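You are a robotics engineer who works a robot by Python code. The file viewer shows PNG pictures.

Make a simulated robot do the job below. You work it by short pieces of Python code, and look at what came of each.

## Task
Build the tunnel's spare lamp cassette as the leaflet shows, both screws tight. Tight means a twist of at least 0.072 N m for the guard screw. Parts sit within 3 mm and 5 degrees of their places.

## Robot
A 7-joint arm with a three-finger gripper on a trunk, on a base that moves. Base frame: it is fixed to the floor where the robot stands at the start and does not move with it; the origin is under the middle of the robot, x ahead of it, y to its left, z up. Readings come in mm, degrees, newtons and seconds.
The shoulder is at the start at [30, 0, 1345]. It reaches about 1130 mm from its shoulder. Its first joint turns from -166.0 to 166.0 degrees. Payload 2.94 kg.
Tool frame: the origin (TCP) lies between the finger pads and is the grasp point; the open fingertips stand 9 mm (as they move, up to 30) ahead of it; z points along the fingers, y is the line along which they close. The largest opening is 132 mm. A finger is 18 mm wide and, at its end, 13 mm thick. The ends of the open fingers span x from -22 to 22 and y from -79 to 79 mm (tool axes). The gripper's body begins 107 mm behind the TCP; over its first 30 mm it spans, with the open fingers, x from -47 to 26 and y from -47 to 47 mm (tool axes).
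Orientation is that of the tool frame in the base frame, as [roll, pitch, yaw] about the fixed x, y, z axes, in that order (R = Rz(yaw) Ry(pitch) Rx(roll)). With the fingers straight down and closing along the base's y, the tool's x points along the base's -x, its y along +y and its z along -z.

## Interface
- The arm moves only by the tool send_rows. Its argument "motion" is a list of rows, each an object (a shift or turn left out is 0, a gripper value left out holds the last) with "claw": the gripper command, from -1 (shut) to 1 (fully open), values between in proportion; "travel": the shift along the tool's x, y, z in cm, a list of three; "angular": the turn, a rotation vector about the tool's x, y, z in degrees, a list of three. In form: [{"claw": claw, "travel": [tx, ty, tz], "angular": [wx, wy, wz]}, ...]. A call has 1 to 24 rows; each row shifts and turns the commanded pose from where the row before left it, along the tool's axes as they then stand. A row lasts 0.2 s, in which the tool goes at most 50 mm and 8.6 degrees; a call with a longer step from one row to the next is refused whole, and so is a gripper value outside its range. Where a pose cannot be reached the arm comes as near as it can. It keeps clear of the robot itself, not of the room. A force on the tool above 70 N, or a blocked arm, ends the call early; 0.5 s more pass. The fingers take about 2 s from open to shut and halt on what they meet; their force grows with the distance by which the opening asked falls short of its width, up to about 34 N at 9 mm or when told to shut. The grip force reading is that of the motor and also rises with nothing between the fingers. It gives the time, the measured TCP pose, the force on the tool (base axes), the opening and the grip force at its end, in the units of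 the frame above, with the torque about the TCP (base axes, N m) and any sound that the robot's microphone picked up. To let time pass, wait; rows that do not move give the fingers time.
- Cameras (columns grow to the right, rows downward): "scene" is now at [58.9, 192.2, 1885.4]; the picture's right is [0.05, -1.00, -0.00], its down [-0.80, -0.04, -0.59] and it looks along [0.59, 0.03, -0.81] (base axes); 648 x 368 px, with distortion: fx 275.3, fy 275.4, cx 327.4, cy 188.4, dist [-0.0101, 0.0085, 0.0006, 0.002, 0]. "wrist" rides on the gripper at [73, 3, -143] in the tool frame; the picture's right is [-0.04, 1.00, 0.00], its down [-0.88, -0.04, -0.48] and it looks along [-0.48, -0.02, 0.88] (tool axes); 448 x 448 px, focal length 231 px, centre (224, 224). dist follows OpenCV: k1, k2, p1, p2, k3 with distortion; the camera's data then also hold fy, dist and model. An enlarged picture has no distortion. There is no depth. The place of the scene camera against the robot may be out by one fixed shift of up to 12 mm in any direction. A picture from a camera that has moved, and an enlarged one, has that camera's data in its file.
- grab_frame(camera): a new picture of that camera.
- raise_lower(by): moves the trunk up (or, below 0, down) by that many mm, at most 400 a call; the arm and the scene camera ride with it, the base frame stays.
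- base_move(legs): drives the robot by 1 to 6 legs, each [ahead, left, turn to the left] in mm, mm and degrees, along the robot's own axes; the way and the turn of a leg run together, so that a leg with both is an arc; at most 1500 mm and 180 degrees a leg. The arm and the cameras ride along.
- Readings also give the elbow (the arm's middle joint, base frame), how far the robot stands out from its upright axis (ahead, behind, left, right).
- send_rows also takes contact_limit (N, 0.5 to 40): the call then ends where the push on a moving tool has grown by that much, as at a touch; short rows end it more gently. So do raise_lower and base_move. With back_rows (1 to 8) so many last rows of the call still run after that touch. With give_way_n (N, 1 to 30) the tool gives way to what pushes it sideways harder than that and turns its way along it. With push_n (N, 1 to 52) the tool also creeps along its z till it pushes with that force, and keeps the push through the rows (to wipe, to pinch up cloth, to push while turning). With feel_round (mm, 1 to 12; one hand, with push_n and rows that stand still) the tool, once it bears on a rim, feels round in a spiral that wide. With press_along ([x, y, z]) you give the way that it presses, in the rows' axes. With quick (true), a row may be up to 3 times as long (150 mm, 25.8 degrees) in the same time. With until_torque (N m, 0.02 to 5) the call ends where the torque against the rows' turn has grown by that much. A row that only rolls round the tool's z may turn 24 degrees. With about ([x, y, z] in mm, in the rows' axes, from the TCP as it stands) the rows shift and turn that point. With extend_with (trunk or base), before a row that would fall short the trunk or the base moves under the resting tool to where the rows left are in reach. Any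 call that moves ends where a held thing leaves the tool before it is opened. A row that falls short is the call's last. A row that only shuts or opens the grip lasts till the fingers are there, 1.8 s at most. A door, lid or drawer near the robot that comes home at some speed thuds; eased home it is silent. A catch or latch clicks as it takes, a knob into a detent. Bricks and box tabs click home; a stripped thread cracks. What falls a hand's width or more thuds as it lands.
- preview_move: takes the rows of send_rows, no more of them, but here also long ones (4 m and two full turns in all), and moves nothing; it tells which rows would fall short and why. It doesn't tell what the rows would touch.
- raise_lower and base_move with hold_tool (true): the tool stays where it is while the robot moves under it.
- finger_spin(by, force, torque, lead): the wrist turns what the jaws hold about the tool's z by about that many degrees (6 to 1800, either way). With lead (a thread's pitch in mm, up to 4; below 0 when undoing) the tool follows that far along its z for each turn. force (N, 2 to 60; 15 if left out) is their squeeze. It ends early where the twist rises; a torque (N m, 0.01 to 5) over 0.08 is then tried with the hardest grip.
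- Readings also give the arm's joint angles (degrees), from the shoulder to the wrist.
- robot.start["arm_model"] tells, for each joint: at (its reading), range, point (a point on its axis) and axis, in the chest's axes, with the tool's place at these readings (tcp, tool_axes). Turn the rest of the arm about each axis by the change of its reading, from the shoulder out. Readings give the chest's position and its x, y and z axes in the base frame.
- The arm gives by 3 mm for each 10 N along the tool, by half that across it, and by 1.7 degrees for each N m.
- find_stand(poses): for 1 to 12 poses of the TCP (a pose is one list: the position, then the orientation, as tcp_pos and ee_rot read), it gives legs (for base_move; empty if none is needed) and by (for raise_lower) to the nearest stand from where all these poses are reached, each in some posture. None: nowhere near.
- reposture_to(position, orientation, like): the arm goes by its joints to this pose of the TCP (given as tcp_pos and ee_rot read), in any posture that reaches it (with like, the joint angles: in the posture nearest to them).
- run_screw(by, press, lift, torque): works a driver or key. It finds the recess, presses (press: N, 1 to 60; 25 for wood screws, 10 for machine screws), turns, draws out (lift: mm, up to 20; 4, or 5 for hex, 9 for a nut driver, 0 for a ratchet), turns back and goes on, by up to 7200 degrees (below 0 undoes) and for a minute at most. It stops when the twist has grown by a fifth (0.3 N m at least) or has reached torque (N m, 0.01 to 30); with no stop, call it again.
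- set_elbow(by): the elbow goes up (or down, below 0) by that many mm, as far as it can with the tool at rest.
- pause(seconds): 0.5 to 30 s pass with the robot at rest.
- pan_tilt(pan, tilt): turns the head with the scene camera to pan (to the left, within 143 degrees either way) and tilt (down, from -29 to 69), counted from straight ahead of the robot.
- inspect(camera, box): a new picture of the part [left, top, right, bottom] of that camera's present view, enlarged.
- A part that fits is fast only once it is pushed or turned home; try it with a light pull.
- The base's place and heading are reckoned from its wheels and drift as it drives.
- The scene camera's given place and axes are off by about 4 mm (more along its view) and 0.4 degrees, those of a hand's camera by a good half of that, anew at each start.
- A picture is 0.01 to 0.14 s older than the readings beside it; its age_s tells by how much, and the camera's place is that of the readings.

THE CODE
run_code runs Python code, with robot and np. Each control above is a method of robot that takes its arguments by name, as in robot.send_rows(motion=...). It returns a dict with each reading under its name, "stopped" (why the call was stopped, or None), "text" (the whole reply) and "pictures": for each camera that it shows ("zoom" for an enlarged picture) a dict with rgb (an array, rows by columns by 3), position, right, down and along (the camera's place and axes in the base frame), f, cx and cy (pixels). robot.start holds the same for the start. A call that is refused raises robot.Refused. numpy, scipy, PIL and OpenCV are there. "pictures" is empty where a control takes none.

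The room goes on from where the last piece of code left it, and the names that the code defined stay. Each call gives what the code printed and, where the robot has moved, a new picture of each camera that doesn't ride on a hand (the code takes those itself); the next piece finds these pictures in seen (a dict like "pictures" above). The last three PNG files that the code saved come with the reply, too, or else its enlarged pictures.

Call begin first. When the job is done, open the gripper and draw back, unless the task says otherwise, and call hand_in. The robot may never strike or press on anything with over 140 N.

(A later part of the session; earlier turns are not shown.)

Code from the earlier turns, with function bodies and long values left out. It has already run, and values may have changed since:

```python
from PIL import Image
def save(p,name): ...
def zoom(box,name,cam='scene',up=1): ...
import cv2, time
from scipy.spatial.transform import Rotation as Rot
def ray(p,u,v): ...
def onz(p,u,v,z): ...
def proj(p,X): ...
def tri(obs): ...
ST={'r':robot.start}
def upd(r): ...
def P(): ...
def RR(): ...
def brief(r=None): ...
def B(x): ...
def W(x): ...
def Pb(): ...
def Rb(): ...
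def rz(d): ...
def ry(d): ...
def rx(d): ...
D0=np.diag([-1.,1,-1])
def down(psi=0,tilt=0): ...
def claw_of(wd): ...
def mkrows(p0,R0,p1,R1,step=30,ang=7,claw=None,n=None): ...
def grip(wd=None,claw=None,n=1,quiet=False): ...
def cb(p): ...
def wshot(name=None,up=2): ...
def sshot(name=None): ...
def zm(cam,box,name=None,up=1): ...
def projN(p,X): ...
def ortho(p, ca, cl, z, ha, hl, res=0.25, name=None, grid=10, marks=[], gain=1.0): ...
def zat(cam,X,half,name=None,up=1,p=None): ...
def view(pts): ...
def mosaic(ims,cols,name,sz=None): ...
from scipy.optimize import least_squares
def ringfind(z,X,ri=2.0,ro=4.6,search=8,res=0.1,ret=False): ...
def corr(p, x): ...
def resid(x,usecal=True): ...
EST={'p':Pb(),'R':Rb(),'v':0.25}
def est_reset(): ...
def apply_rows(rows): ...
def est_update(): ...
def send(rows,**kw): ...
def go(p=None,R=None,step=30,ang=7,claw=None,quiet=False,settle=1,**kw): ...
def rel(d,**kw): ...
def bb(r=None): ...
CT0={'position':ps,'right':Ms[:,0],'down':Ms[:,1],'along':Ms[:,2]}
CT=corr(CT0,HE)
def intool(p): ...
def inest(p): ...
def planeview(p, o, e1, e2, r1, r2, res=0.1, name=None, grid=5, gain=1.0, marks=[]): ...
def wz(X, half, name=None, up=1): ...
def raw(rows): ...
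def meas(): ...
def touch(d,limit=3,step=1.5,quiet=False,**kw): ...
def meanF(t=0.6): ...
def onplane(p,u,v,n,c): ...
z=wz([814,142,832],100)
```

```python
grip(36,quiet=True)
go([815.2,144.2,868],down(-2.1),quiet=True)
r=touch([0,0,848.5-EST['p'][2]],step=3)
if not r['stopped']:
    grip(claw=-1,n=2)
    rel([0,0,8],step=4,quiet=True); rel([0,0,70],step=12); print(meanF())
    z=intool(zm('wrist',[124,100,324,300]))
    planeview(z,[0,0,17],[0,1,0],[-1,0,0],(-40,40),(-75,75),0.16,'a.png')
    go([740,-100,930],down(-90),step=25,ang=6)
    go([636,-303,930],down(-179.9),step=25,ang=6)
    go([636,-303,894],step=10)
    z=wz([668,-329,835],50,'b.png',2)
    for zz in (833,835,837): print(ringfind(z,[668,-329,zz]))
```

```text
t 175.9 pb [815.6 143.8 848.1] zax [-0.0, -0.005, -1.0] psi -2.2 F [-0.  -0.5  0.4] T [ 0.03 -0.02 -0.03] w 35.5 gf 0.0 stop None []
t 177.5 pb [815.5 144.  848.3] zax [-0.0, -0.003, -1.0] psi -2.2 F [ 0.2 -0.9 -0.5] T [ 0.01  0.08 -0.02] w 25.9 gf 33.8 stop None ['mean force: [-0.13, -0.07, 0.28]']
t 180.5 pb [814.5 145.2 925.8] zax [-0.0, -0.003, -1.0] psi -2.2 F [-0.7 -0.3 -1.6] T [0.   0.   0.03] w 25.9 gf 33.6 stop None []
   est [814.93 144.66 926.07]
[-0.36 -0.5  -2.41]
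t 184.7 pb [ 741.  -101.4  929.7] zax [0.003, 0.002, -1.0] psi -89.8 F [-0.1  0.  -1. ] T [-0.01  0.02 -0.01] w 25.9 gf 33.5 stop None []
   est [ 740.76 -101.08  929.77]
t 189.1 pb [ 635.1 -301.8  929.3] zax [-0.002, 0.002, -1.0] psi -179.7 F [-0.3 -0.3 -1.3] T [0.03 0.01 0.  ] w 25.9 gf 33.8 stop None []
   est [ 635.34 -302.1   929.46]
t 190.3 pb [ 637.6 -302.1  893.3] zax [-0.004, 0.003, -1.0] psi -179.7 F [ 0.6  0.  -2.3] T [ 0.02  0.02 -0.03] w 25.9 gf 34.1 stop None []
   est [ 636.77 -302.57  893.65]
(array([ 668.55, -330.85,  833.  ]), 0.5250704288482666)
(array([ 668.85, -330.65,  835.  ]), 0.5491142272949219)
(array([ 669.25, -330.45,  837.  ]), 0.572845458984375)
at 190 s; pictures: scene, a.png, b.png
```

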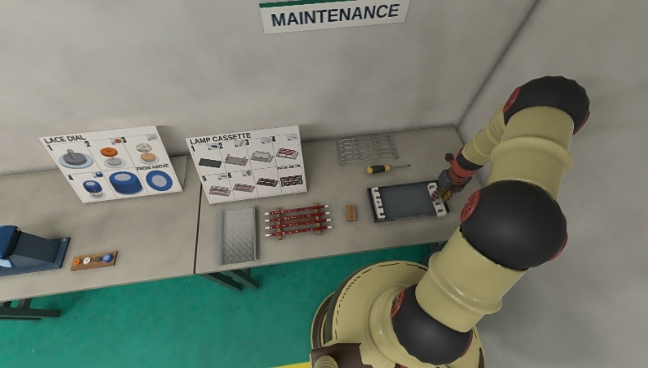

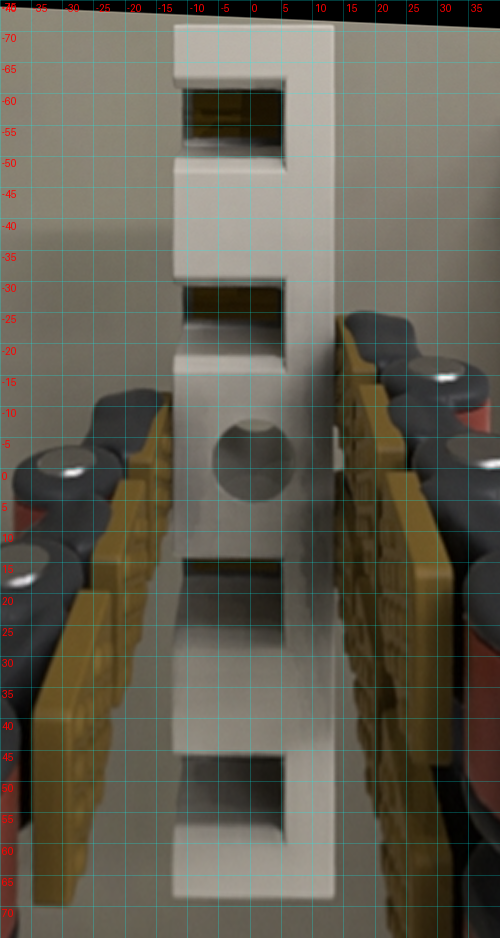

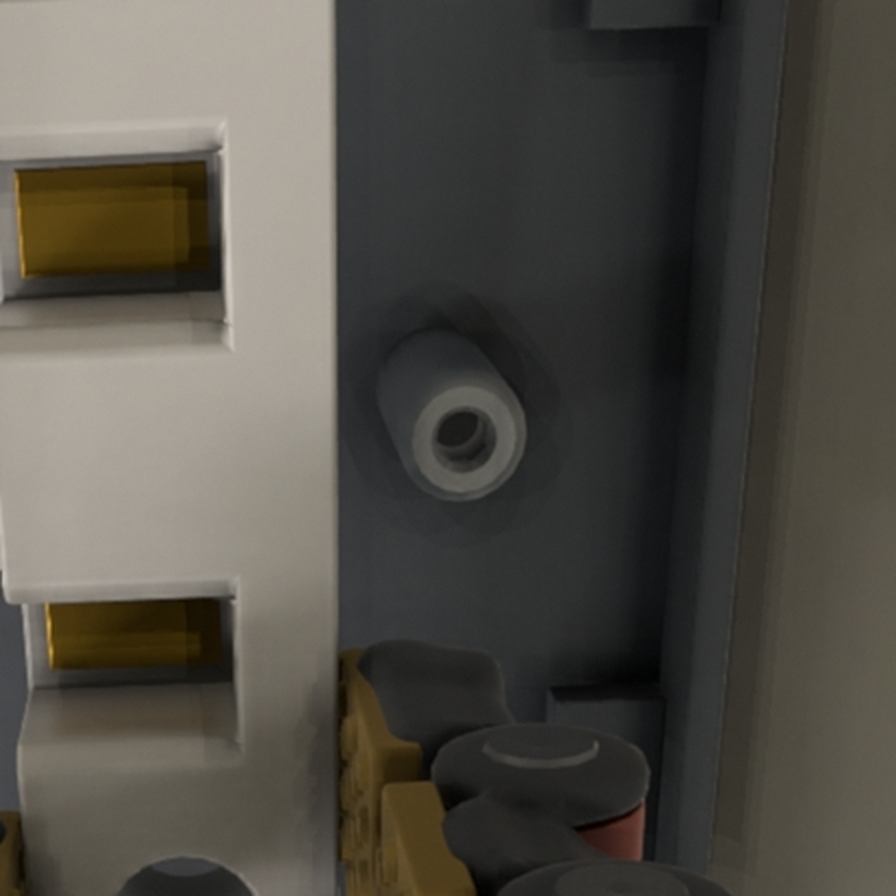

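```python
go([667.6,-330.0,892],down(-180),step=10)
r=touch([0,0,-45],limit=4,step=2)
print(meanF())
z=intool(zm('wrist',[124,100,324,300]))
planeview(z,[0,0,17],[0,1,0],[-1,0,0],(-40,40),(-75,75),0.16,'a.png')
```

```text
t 192.0 pb [ 666.2 -331.3  893.5] zax [0.003, -0.005, -1.0] psi 179.7 F [ 0.3  0.4 -1.5] T [ 0.    0.01 -0.03] w 25.9 gf 33.8 stop None []
   est [ 667.01 -330.57  892.63]
t 196.7 pb [ 666.8 -330.6  854.7] zax [0.002, -0.003, -1.0] psi 179.7 F [-1.1 -0.1  0.3] T [-0.03  0.05  0.02] w 25.9 gf 34.0 stop stopped in row 21: the force on the tool changed by as much as was asked; the commanded pose now lies on the row's line, as far along as the tool got ["stopped in row 21: the force on the tool changed by as much as was asked; the commanded pose now lies on the row's line, as far along as the tool got"]
[-0.26 -0.46 -0.14]
at 197 s; pictures: scene, a.png
```

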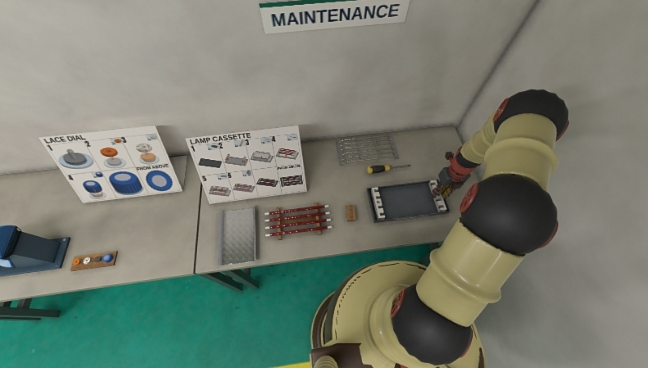

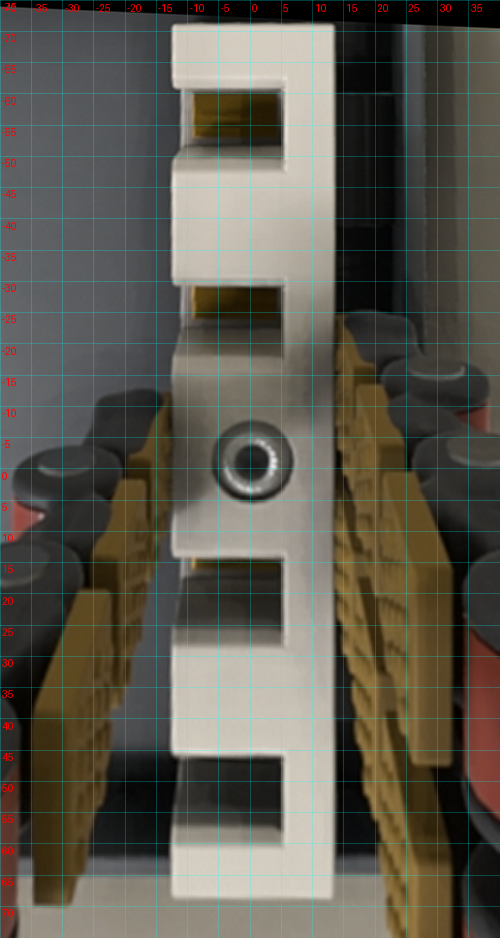

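```python
touch([0,0,-2],limit=3,step=0.5)
grip(31,n=2); rel([0,0,40],step=8); rel([0,0,50],quiet=True); grip(claw=1,quiet=True)
go([690,-260,960],down(-90),quiet=True); go([735,-200,960],down(0))
z=wz([668,-200,835],170); ortho(z,668,-200,835,90,170,0.3,'a.png')
tA=z
```

```text
t 198.6 pb [ 667.  -330.5  854.7] zax [0.002, -0.003, -1.0] psi 179.7 F [-0.8 -0.6 -1.3] T [0.01 0.05 0.  ] w 25.9 gf 33.6 stop stopped in row 4: the force on the tool changed by as much as was asked; the commanded pose now lies on the row's line, as far along as the tool got ["stopped in row 4: the force on the tool changed by as much as was asked; the commanded pose now lies on the row's line, as far along as the tool got"]
t 199.8 pb [ 666.5 -330.7  854.8] zax [-0.0, -0.002, -1.0] psi 179.7 F [-0.2  0.7  0. ] T [-0.03  0.01  0.01] w 30.7 gf 0.1 stop None ['mean force: [0.12, 0.0, -0.17]']
t 201.4 pb [ 667.5 -330.8  893.5] zax [-0.0, -0.003, -1.0] psi 179.7 F [ 0.  -0.2 -0.1] T [ 0.04 -0.02  0.01] w 30.7 gf 0.1 stop None []
   est [ 667.26 -330.66  894.08]
t 210.5 pb [ 735.4 -200.8  959.5] zax [-0.002, 0.002, -1.0] psi -0.5 F [-0.5 -0.5 -0.1] T [-0.01  0.01 -0.03] w 131.9 gf 0.0 stop None []
   est [ 735.28 -200.54  959.65]
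at 211 s; pictures: scene, a.png
```

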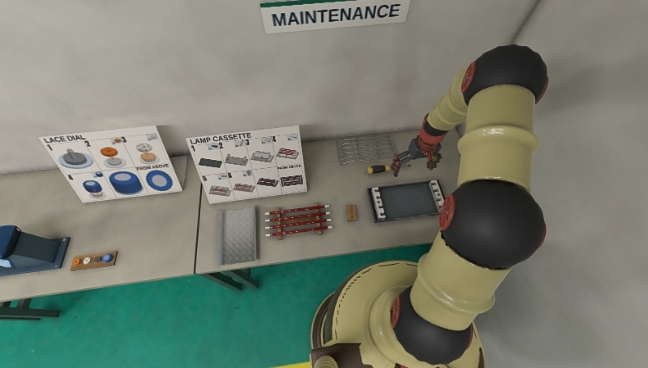

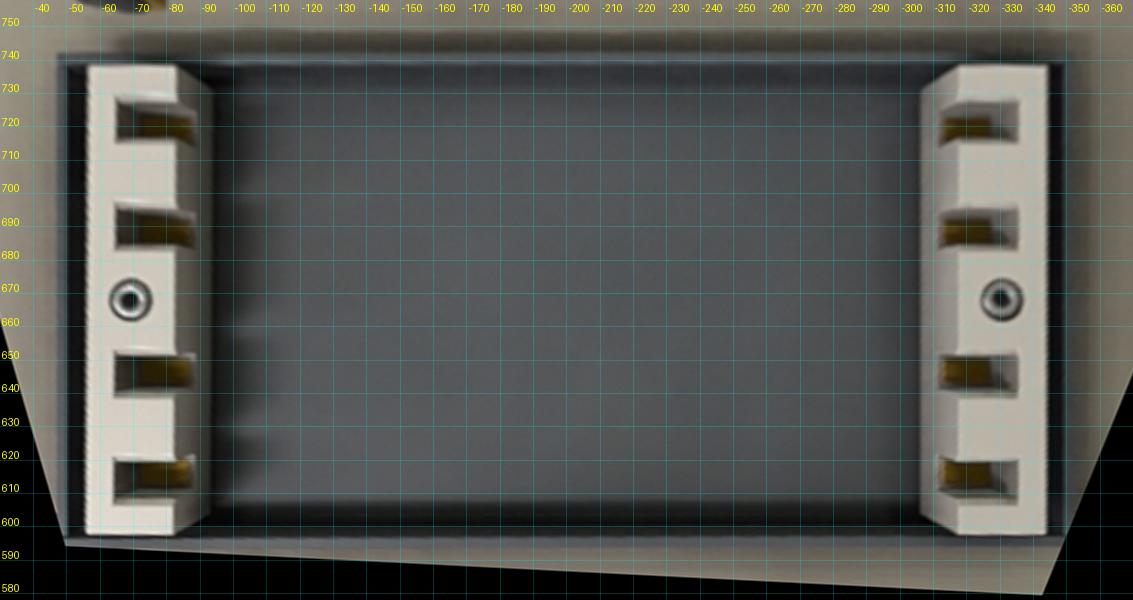

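```python
go([640,200,1000],quiet=True); go([600,440,930],down(0))
r1=wz([502,450,812],50); r1b=wz([728,450,812],37)
go([600,520,930],down(0),quiet=True); go([560,470,930],down(-90))
r2=wz([502,450,812],50); r2b=wz([728,450,812],50)
mosaic([r1['rgb'],r2['rgb'],r1b['rgb'],r2b['rgb']],2,'a.png',sz=(560,560))
```

```text
t 217.1 pb [599.6 439.1 929.7] zax [0.002, -0.005, -1.0] psi -0.3 F [-0.8 -0.2  0.8] T [-0.04 -0.02  0.03] w 131.9 gf 0.1 stop None []
   est [599.75 439.38 929.79]
t 221.5 pb [561.2 468.6 928.9] zax [-0.002, 0.002, -1.0] psi -90.0 F [-0.6 -0.   0.1] T [ 0.01  0.03 -0.03] w 131.9 gf 0.0 stop None []
   est [560.8  469.05 929.24]
at 221 s; pictures: scene, a.png
```

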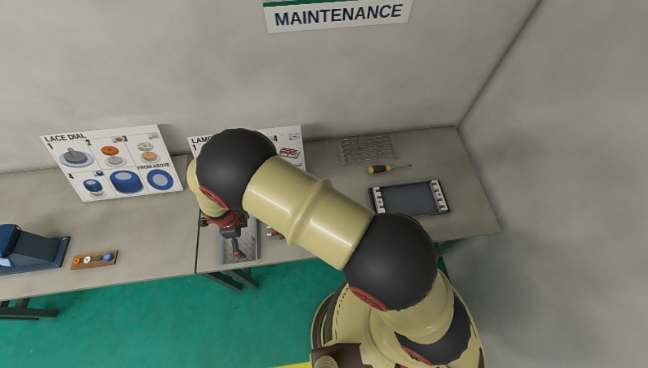

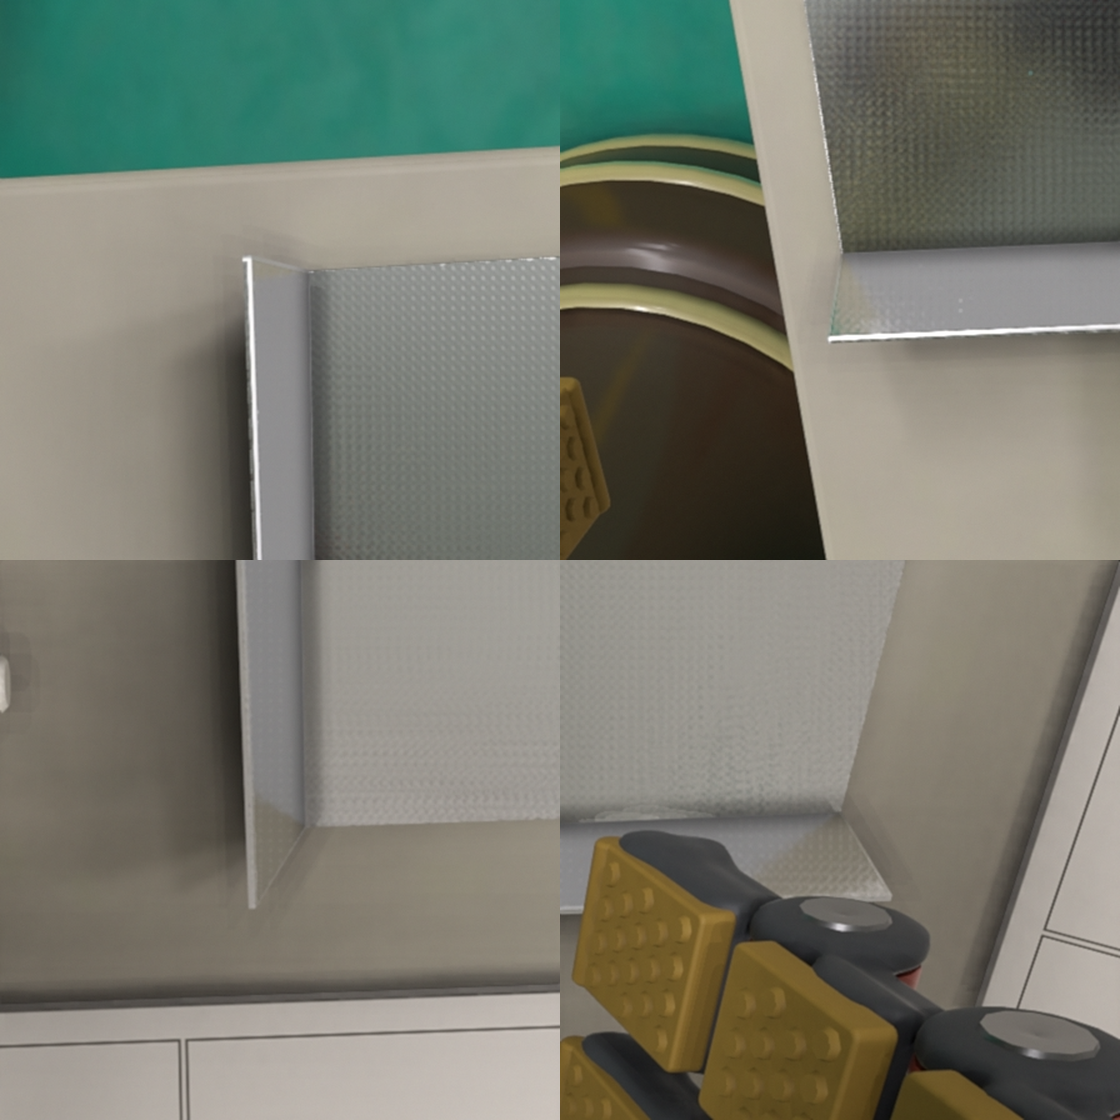

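```python
k=448/560
print('near top',tri([(r1,247*k,258*k),(r2,(830-560)*k,339*k)]))
print('near root',tri([(r1,310*k,271*k),(r2,(843-560)*k,253*k)]))
print('far top',tri([(r1b,252*k,(907-560)*k),(r2b,(891-560)*k,(897-560)*k)]))
print('far root',tri([(r1b,307*k,(826-560)*k),(r2b,(841-560)*k,(811-560)*k)]))
for z_ in (801.5,803): print(onz(r1,310*k,271*k,z_),onz(r1b,307*k,(826-560)*k,z_))
Image.new('RGB',(8,8)).save('a.png')
```

```text
near top (array([501.12, 444.3 , 829.21]), [1.1252135147505395, 1.1252135147504891])
near root (array([501.09, 455.  , 807.28]), [1.2070417470094275, 1.207041747009453])
far top (array([729.62, 444.29, 828.63]), [0.5600065722966162, 0.5600065722966359])
far root (array([728.88, 455.23, 806.88]), [0.6754307687698416, 0.6754307687699642])
[499.35 455.67 801.5 ] [732.15 455.64 801.5 ]
[499.5 455.6 803. ] [731.01 455.57 803.  ]
at 221 s; pictures: a.png
```

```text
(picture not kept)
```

```python
def discfind(z,X,r=6.4,search=6,res=0.05,dark=True,band=1.0):
    h=search+r+band+1
    im=ortho(z,X[0],X[1],X[2],h,h,res).astype(np.float32).mean(2)
    n=int((r+band)/res); yy,xx=np.mgrid[-n:n+1,-n:n+1]*res; rr=np.hypot(xx,yy)
    T=((rr>r)&(rr<r+band))/np.sum((rr>r)&(rr<r+band))-((rr<=r)&(rr>r-band))/np.sum((rr<=r)&(rr>r-band))
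    if not dark: T=-T
    c=cv2.matchTemplate(im,T.astype(np.float32),cv2.TM_CCORR); _,mx,_,(x,y)=cv2.minMaxLoc(c)
    return np.array([X[0]+h-(y+n+0.5)*res, X[1]+h-(x+n+0.5)*res, X[2]]),mx
FP={'L':np.array([668.5,-70.,835.5]),'R':np.array([668.3,-330.,835.5])}
CV=[]
def calview():
    upd(robot.pause(seconds=0.5))
    w_=wshot(); d={'cam':w_,'p':Pb(),'R':Rb(),'ep':EST['p'].copy(),'eR':EST['R'].copy(),'obs':{}}
    we=inest(w_)
    for k,X in FP.items():
        uv=proj(we,X)
        if 40<uv[0]<408 and 40<uv[1]<330:
            z=zm('wrist',[uv[0]-37,uv[1]-37,uv[0]+37,uv[1]+37]); q=inest(z)
            Y,mx=discfind(q,X); d['obs'][k]=(z,proj(q,Y),mx,Y)
    CV.append(d); print(len(CV)-1,{k:(v[3].round(1),round(v[2])) for k,v in d['obs'].items()})
go([600,200,980],down(-45),quiet=True)
poses=[((668,-70,900),0,0),((700,-90,990),0,0),((668,-70,900),45,0),((668,-70,900),90,0),((668,-170,1000),90,0),((668,-70,900),135,0),((668,-200,1000),0,0),
((668,-70,900),-45,0),((668,-70,900),-90,0),((668,-100,990),-90,0),((668,-70,900),-135,0),((668,-70,900),-178,0),((650,-200,1000),-178,0),
((668,-330,900),-178,0),((668,-330,900),-135,0),((668,-330,900),-90,0),((668,-230,950),-90,0),((668,-330,900),-45,0),((668,-330,900),0,0),((600,-330,900),0,0),((740,-330,900),0,0),((668,-330,900),45,0),((668,-330,900),90,0),((668,-260,900),90,0)]
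for p,psi,t in poses:
    cur=np.degrees(np.arctan2(-EST['R'][0,1],EST['R'][1,1]))
    if abs(psi-cur)>150: go(None,down((psi+cur)/2),quiet=True)
    r=go(p,down(psi),quiet=True)
    if r['stopped']: bb(); break
    calview()
Image.new('RGB',(8,8)).save('a.png')
```

```text
0 {'L': (array([669.5, -70.2, 835.5]), 86)}
1 {'L': (array([668.2, -70. , 835.5]), 94)}
2 {'L': (array([668.4, -70. , 835.5]), 56)}
3 {'L': (array([667.7, -70.4, 835.5]), 87)}
4 {'L': (array([668. , -69.3, 835.5]), 95)}
5 {'L': (array([668.1, -70.7, 835.5]), 95)}
6 {'L': (array([667.6, -70.1, 835.5]), 98), 'R': (array([ 666.7, -330.8,  835.5]), 80)}
7 {'L': (array([668.4, -70.1, 835.5]), 95), 'R': (array([ 667.9, -331.4,  835.5]), 57)}
8 {'L': (array([668.6, -70.2, 835.5]), 96)}
9 {'L': (array([669.6, -70. , 835.5]), 95), 'R': (array([ 668.5, -331.2,  835.5]), 78)}
10 {'L': (array([669.3, -70.6, 835.5]), 80), 'R': (array([ 667.8, -331. ,  835.5]), 46)}
11 {'L': (array([668.9, -71.5, 835.5]), 93)}
12 {'L': (array([669.7, -70.2, 835.5]), 107), 'R': (array([ 669.3, -330.6,  835.5]), 89)}
13 {'R': (array([ 667.5, -331.4,  835.5]), 79)}
14 {'R': (array([ 667.7, -331. ,  835.5]), 80)}
15 {'R': (array([ 668.2, -329.7,  835.5]), 79)}
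16 {'R': (array([ 668.8, -331. ,  835.5]), 75)}
17 {'R': (array([ 668.3, -329.3,  835.5]), 91)}
18 {'R': (array([ 668.1, -329.8,  835.5]), 86)}
19 {'R': (array([ 668.2, -330.1,  835.5]), 77)}
20 {'R': (array([ 668.5, -329.9,  835.5]), 73)}
21 {'L': (array([667.8, -68. , 835.5]), 56), 'R': (array([ 667. , -329.7,  835.5]), 62)}
22 {'R': (array([ 666.4, -330. ,  835.5]), 81)}
23 {'L': (array([668.8, -69.1, 835.5]), 103), 'R': (array([ 667.9, -330.3,  835.5]), 74)}
at 284 s; pictures: scene, a.png
```

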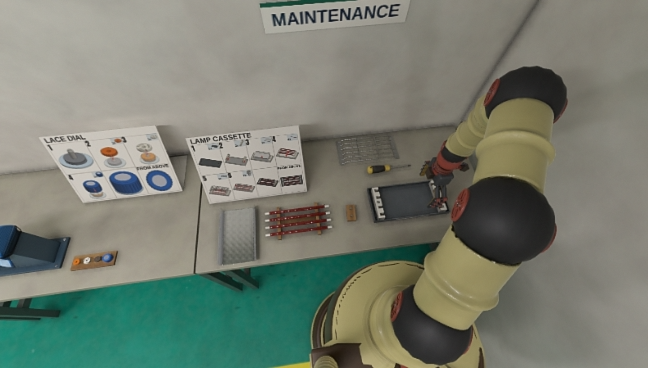

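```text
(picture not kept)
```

```python
Mn=np.array([CT0['right'],CT0['down'],CT0['along']]).T
def toolpose(d,wts):
    c=d['cam']; Mc=np.array([c['right'],c['down'],c['along']]).T
    Rc=Rot.from_matrix(Mc@Mn.T).as_matrix(); pc=c['position']-Rc@CT0['position']
    wts=np.array(wts,float)/sum(wts)
    R=Rot.from_matrix([d['eR'],d['R'],Rc]).mean(wts+1e-9).as_matrix()
    return wts[0]*d['ep']+wts[1]*d['p']+wts[2]*pc,R
def fit(wts):
    TP=[toolpose(d,wts) for d in CV]
    def res(x):
        C=corr(CT0,x[:6]); out=[]
        for d,(p,R) in zip(CV,TP):
            for k,(z,uv,mx,Y) in d['obs'].items():
                if mx<65: continue
                q=dict(z); q['position']=p+R@C['position']
                for kk in ('right','down','along'): q[kk]=R@C[kk]
                X=x[6:9] if k=='L' else x[9:12]
                out+=list((proj(q,X)-uv)*np.linalg.norm(X-q['position'])/q['f'])
        return np.r_[out,x[:3]/2.5*0.5,x[3:6]/0.25*0.5]
    s=least_squares(res,np.r_[np.zeros(6),FP['L'],FP['R']])
    cov=np.linalg.inv(s.jac.T@s.jac)*np.mean(s.fun**2)
    print(wts,'rms',np.sqrt(np.mean(s.fun[:-6]**2)).round(3),s.x,'sd',np.sqrt(np.diag(cov)))
    return s.x
for wts in [(1,0,0),(0,1,0),(0,0,1),(1,1,1),(2,1,1),(2,0,1)]: x_=fit(wts)
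print(corr(CT0,x_[:6]),CT)
```

```text
(1, 0, 0) rms 0.515 [  -1.88    0.97    0.83   -0.01   -0.08   -0.02  668.71  -70.43  839.02  667.97 -330.27  839.05] sd [0.38 1.2  2.16 0.08 0.08 0.07 0.15 0.15 2.5  0.15 0.16 2.5 ]
(0, 1, 0) rms 0.595 [  -1.43    0.94    0.37    0.04   -0.17   -0.07  668.86  -70.22  838.32  668.23 -330.51  838.63] sd [0.43 1.38 2.49 0.09 0.09 0.08 0.17 0.17 2.88 0.17 0.18 2.88]
(0, 0, 1) rms 0.609 [  -0.69    1.36    0.23    0.16   -0.17   -0.22  668.08  -69.73  838.69  668.06 -330.06  838.46] sd [0.45 1.42 2.57 0.09 0.09 0.09 0.17 0.18 2.97 0.18 0.19 2.98]
(1, 1, 1) rms 0.339 [  -1.34    1.06    0.54    0.06   -0.14   -0.1   668.55  -70.13  838.61  668.08 -330.28  838.64] sd [0.25 0.8  1.44 0.05 0.05 0.05 0.1  0.1  1.67 0.1  0.11 1.67]
(2, 1, 1) rms 0.363 [  -1.47    1.04    0.61    0.04   -0.13   -0.08  668.59  -70.2   838.72  668.06 -330.28  838.75] sd [0.27 0.85 1.54 0.06 0.06 0.05 0.1  0.11 1.78 0.11 0.11 1.78]
(2, 0, 1) rms 0.412 [  -1.48    1.06    0.7     0.05   -0.11   -0.08  668.5   -70.2   838.84  668.   -330.2   838.77] sd [0.3  0.97 1.74 0.06 0.06 0.06 0.12 0.12 2.01 0.12 0.13 2.02]
{'position': array([  72.09,    2.27, -143.72]), 'right': array([-0.04,  1.  ,  0.  ]), 'down': array([-0.88, -0.04, -0.47]), 'along': array([-0.47, -0.02,  0.88])} {'position': array([  72.02,    2.9 , -141.85]), 'right': array([-0.04,  1.  ,  0.  ]), 'down': array([-0.88, -0.04, -0.47]), 'along': array([-0.47, -0.02,  0.88])}
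at 284 s; pictures: none, as the robot has not moved
```

```python
XF=fit((1,1,1))
grip(8,quiet=True)
zs=[]
for l in (-330,-70):
    go([668.3,l,900],down(0),quiet=True)
    for i in range(2):
        go([668.3,l,876],quiet=True); touch([0,0,-20],limit=3,step=1,quiet=True); f=meanF(); print(l,f,Pb(),ST['r']['gripper_width']); zs.append(Pb()[2]+0.3*f[2])
    go([668.3,l,900],quiet=True)
print(zs,np.mean(zs))
go([560,-20,900],quiet=True)
zs2=[]
for i in range(3):
    go([560,-20,840],quiet=True); touch([0,0,-20],limit=3,step=1,quiet=True); f=meanF(); zs2.append(Pb()[2]+0.3*f[2])
print(zs2,np.mean(zs2))
go([560,-20,920],quiet=True)
Image.new('RGB',(8,8)).save('a.png')
```

```text
(1, 1, 1) rms 0.339 [  -1.34    1.06    0.54    0.06   -0.14   -0.1   668.55  -70.13  838.61  668.08 -330.28  838.64] sd [0.25 0.8  1.44 0.05 0.05 0.05 0.1  0.1  1.67 0.1  0.11 1.67]
-330 [-0.12 -0.34  0.19] [ 669.26 -329.85  860.3 ] 8.2
-330 [ 0.17 -0.16 -0.27] [ 667.45 -330.66  860.6 ] 8.2
-70 [0.5  0.03 1.16] [667.28 -69.43 860.7 ] 8.2
-70 [0.03 0.01 0.03] [669.73 -69.95 860.9 ] 8.2
[np.float64(860.357), np.float64(860.519), np.float64(861.048), np.float64(860.909)] 860.70825
[np.float64(827.317), np.float64(828.094), np.float64(828.0020000000001)] 827.8043333333334
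at 336 s; pictures: scene, a.png
```

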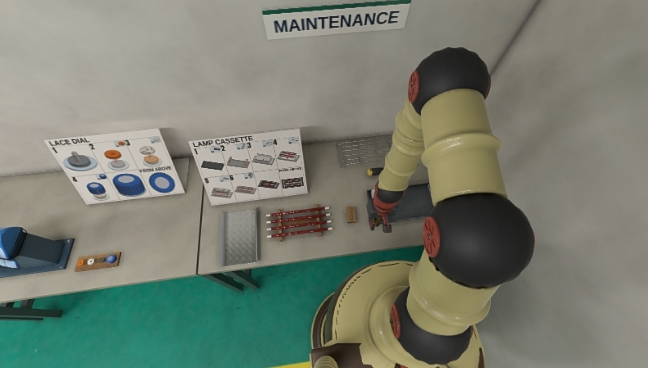

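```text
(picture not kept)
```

```python
CT=corr(CT0,XF[:6]); ZT=805.7; ZH=838.6
PL=np.array([668.55,-70.13,ZH]); PR=np.array([668.08,-330.28,ZH])
def fused(c):
    return toolpose({'cam':c,'p':Pb(),'R':Rb(),'ep':EST['p'],'eR':EST['R']},(1,1,1))
def inworld(z,pose=None):
    p,R=pose or fused(z); q=dict(z); q['position']=p+R@CT['position']
    for kk in ('right','down','along'): q[kk]=R@CT[kk]
    q['tp']=p; q['tR']=R
    return q
def wz(X,half,name=None,up=1):
    p=inworld(wshot()); uv=proj(p,X)
    u=float(np.clip(uv[0],half,448-half)); v=float(np.clip(uv[1],half,448-half))
    return inworld(zm('wrist',[u-half,v-half,u+half,v+half],name,up))
def tz(X,half,name=None,up=1):
    p=intool(wshot()); uv=proj(p,X)
    u=float(np.clip(uv[0],half,448-half)); v=float(np.clip(uv[1],half,448-half))
    return intool(zm('wrist',[u-half,v-half,u+half,v+half],name,up))
grip(16,quiet=True)
go([600,200,960],quiet=True); go([615,444,930],quiet=True)
z=wz([615,444,829],150); ortho(z,615,470,829.5,130,70,0.26,'a.png')
z1=wz([501,444,829],37); z2=wz([730,444,829],37)
RT=rx(26.4)@D0
go([615,444-0.445*60,829+0.896*60],RT)
z3=wz([615,444,829],150); ortho(z3,615,470,829.5,130,70,0.26,'b.png')
```

```text
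t 344.0 pb [614.7 417.  882.6] zax [-0.003, 0.448, -0.894] psi 0.1 F [-0.5  0.4 -0.1] T [ 0.    0.   -0.01] w 16.1 gf 0.1 stop None []
   est [614.85 417.1  882.67]
at 344 s; pictures: scene, a.png, b.png
```

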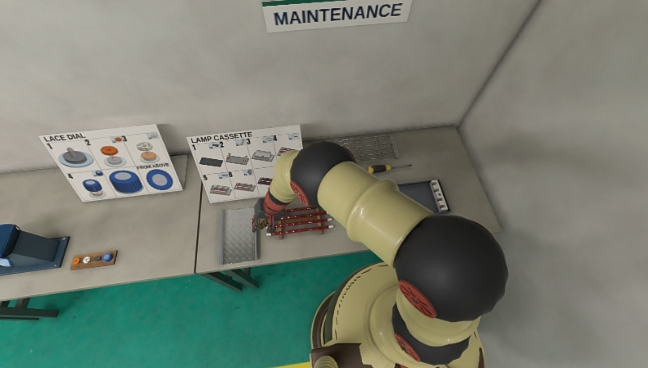

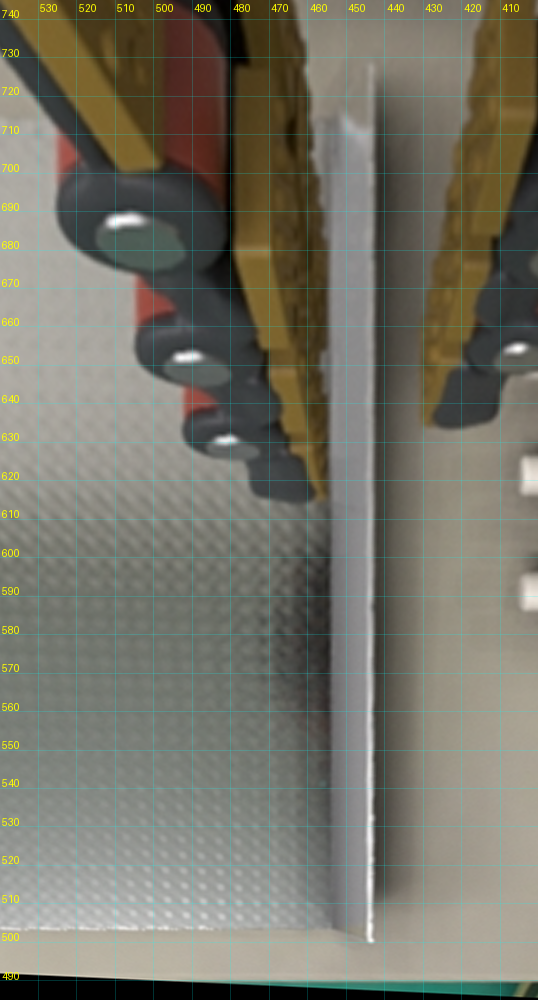

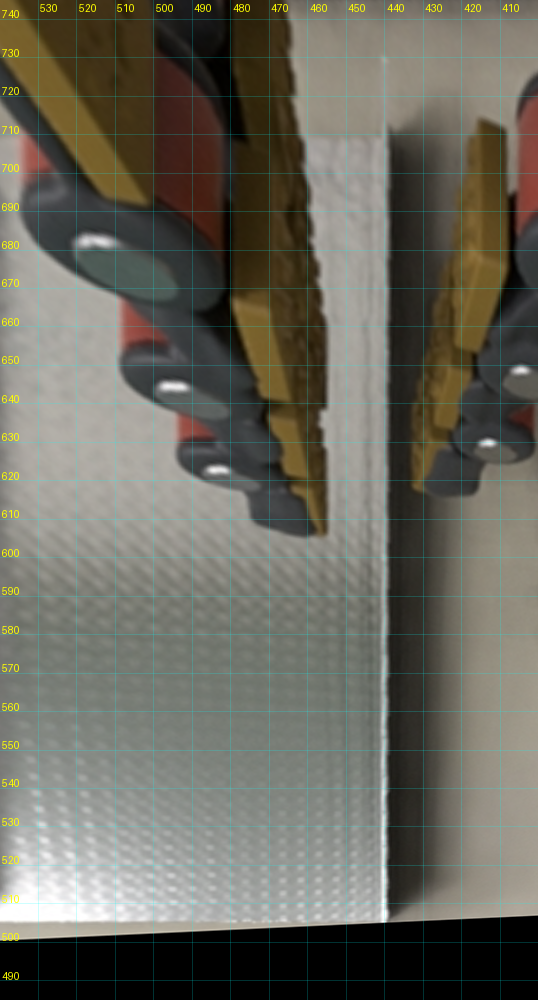

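```python
CT['position']=CT['position']+np.array([0,0,5.9]); ZT=799.8; ZH=832.7; PL[2]=ZH; PR[2]=ZH
zt_=RT[:,2]; E=np.array([615,443.5,823.])
go(E-zt_*42,RT,step=10)
z=tz([0,0,40],110)
planeview(z,[0,0,42],[0,1,0],[-1,0,0],(-30,30),(-80,125),0.22,'a.png')
```

```text
t 345.0 pb [615.  425.3 860.4] zax [-0.003, 0.448, -0.894] psi 0.1 F [-0.1 -0.5 -0.4] T [-0.03 -0.   -0.01] w 16.1 gf 0.2 stop None []
   est [615.02 425.03 860.53]
at 345 s; pictures: scene, a.png
```

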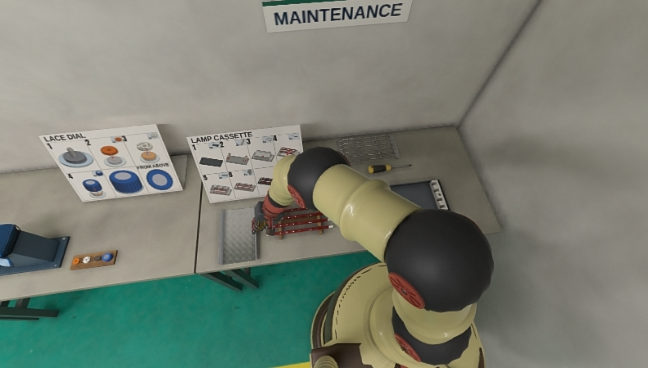

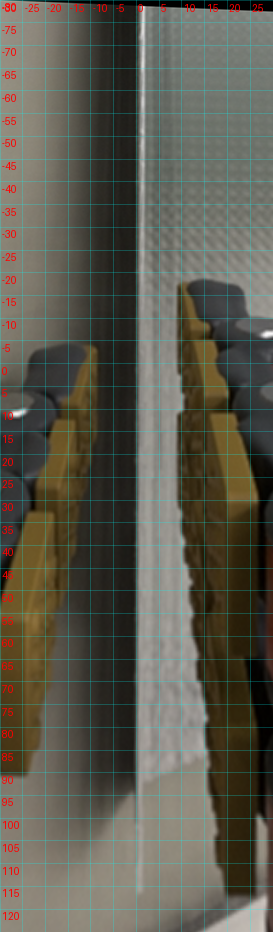

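```python
grip(10,quiet=True)
E=np.array([615.3,444,823.])
go(E-zt_*34,RT,step=6,quiet=True)
r=touch(zt_*20,limit=3,step=2)
grip(claw=-1,n=2); print(meanF())
rel([0,0,6],step=2); print(meanF()); rel([0,0,30],step=6); print(meanF(),ST['r']['wrist_torque'])
w_=wshot('a.png')
zat('scene',[615,510,840],35,'b.png',1.5)
```

```text
t 349.3 pb [617.3 437.  835.5] zax [0.003, 0.441, -0.897] psi -0.2 F [ 0.   0.5 -0.5] T [0.01 0.01 0.  ] w 10.0 gf 0.0 stop None []
t 350.6 pb [617.1 437.1 835.3] zax [0.002, 0.438, -0.899] psi -0.3 F [-0.3  0.3  1.2] T [-0.08 -0.02  0.01] w 0.9 gf 29.6 stop None ['mean force: [-0.17, -0.16, -0.06]']
[-0.17  0.11  0.2 ]
t 352.1 pb [614.3 436.5 840.8] zax [0.002, 0.438, -0.899] psi -0.3 F [-0.3 -0.6 -1.3] T [-0.08 -0.01  0.  ] w 0.9 gf 29.6 stop None []
   est [615.37 437.17 841.29]
[-0.01 -0.11 -1.07]
t 354.2 pb [615.2 437.9 871.1] zax [0.003, 0.445, -0.896] psi -0.2 F [ 0.1 -0.  -1.6] T [-0.06  0.02  0.01] w 0.9 gf 29.9 stop None []
   est [615.33 437.38 871.23]
[-0.08 -0.13 -1.18] [-0.11, -0.02, 0.01]
at 355 s; pictures: scene, a.png, b.png
```

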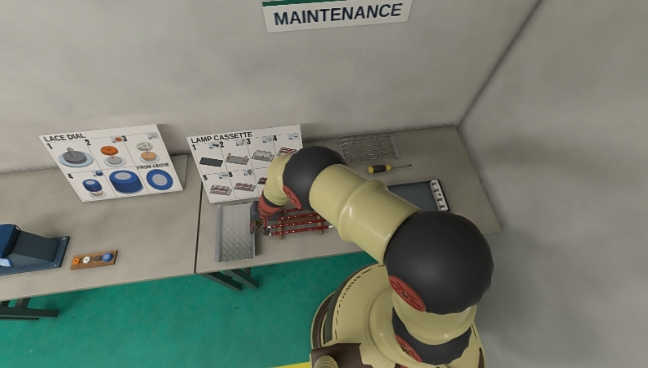

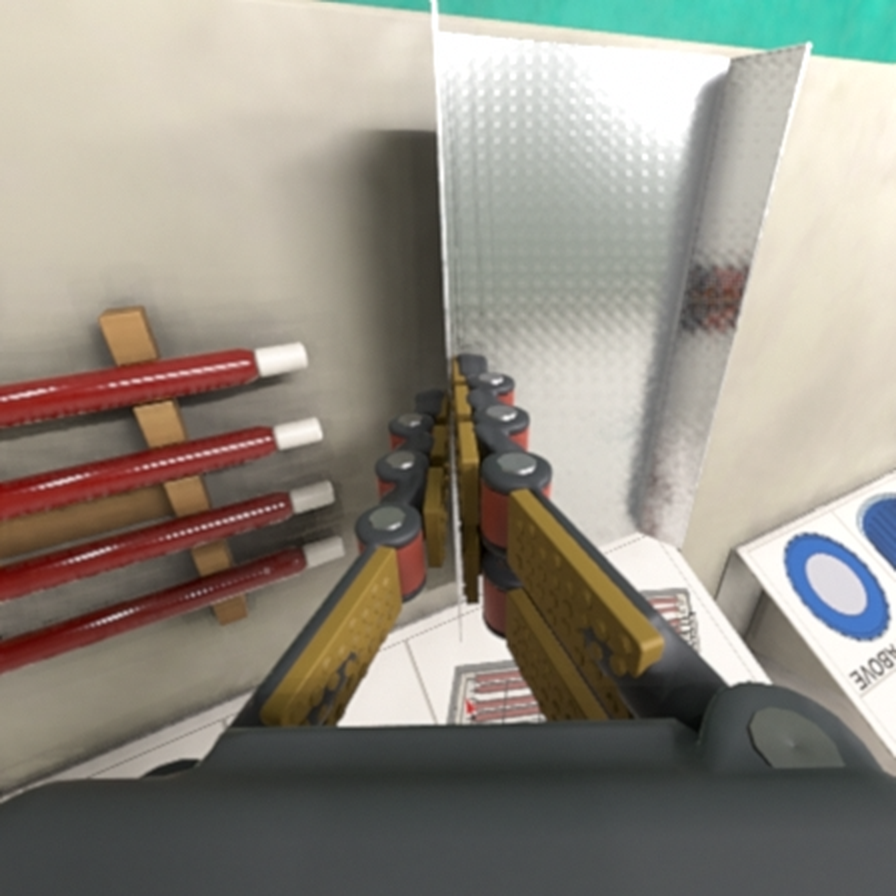

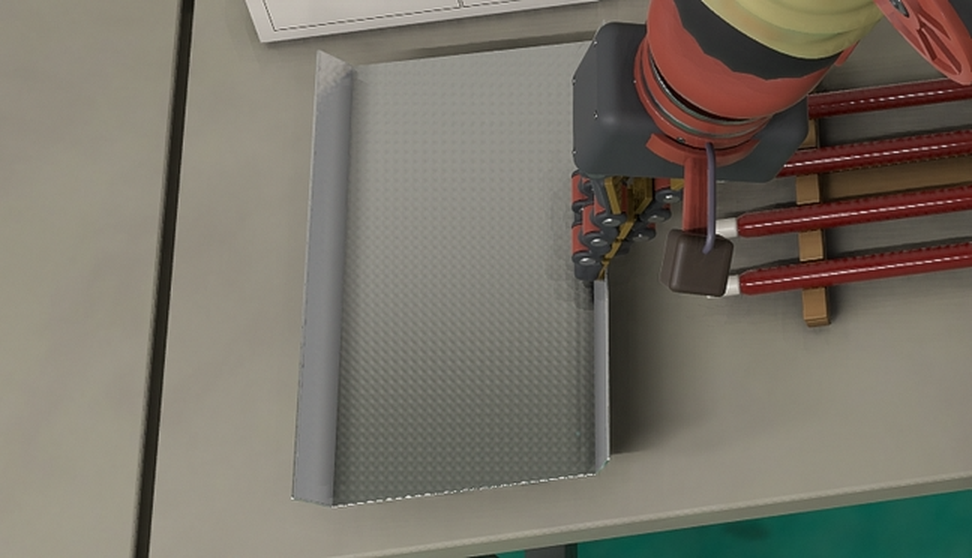

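```python
rel([-50,0,40],step=10)
w_=inworld(wshot())
ztop=w_['tp'][2]-14*0.896
ortho(w_,w_['tp'][0],w_['tp'][1]+75,ztop,130,100,0.26,'a.png'); print(w_['tp'],ztop)
ortho(w_,w_['tp'][0],w_['tp'][1]+75,ztop-22,130,100,0.26,'b.png')
```

```text
t 356.6 pb [565.5 437.2 911. ] zax [0.005, 0.445, -0.896] psi -0.1 F [-1.   0.6 -0.7] T [-0.08  0.01 -0.02] w 0.9 gf 29.5 stop None []
   est [565.38 437.3  911.14]
[565.42 437.29 910.6 ] 898.0532222936998
at 357 s; pictures: scene, a.png, b.png
```

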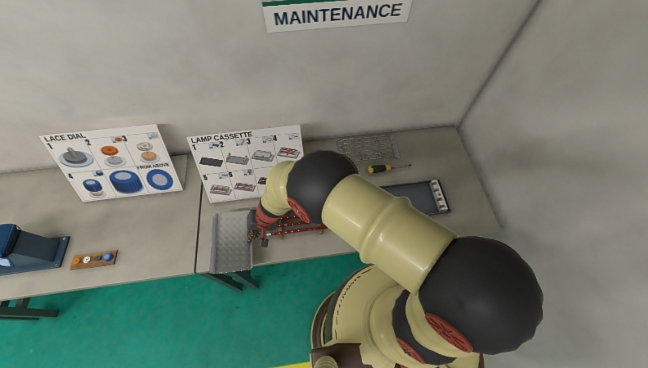

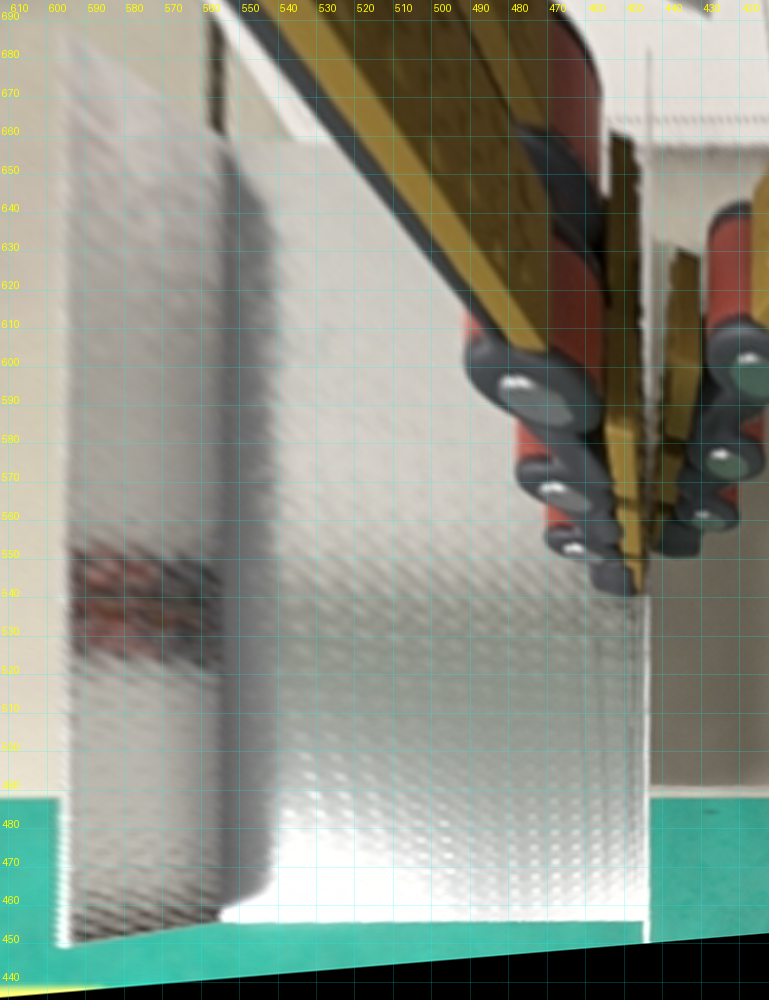

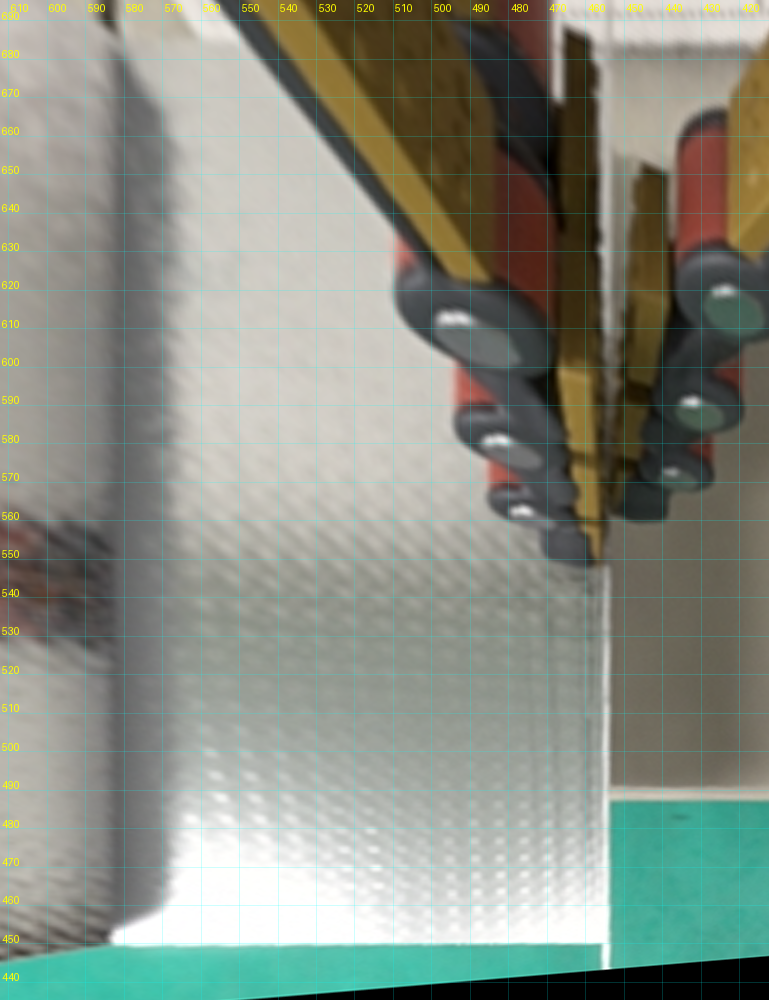

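```python
go([570,300,940],RT,step=20,quiet=True)
go([580,60,940],rz(-45)@RT,step=20,ang=4,quiet=True)
go([589,-200,930],rz(-90)@RT,step=20,ang=4)
RP=rz(-89.9)@rx(22)@D0
go([589.5,-200,885],RP,step=8,ang=2)
w_=inworld(wshot('a.png'))
ortho(w_,668,-200,ZH,100,170,0.3,'b.png')
zat('scene',[668,-200,830],35,'c.png',1.6)
```

```text
t 366.3 pb [ 587.9 -199.5  929.4] zax [0.445, 0.002, -0.896] psi -90.2 F [-0.5 -0.3 -0.1] T [-0.02  0.08 -0.01] w 0.9 gf 29.7 stop None []
   est [ 588.2  -199.61  929.56]
t 368.1 pb [ 588.9 -200.3  885.9] zax [0.379, -0.005, -0.925] psi -89.9 F [-0.5  0.2 -1.4] T [-0.03  0.09 -0.04] w 0.9 gf 29.5 stop None []
   est [ 589.2  -200.15  885.46]
at 368 s; pictures: scene, a.png, b.png, c.png
```

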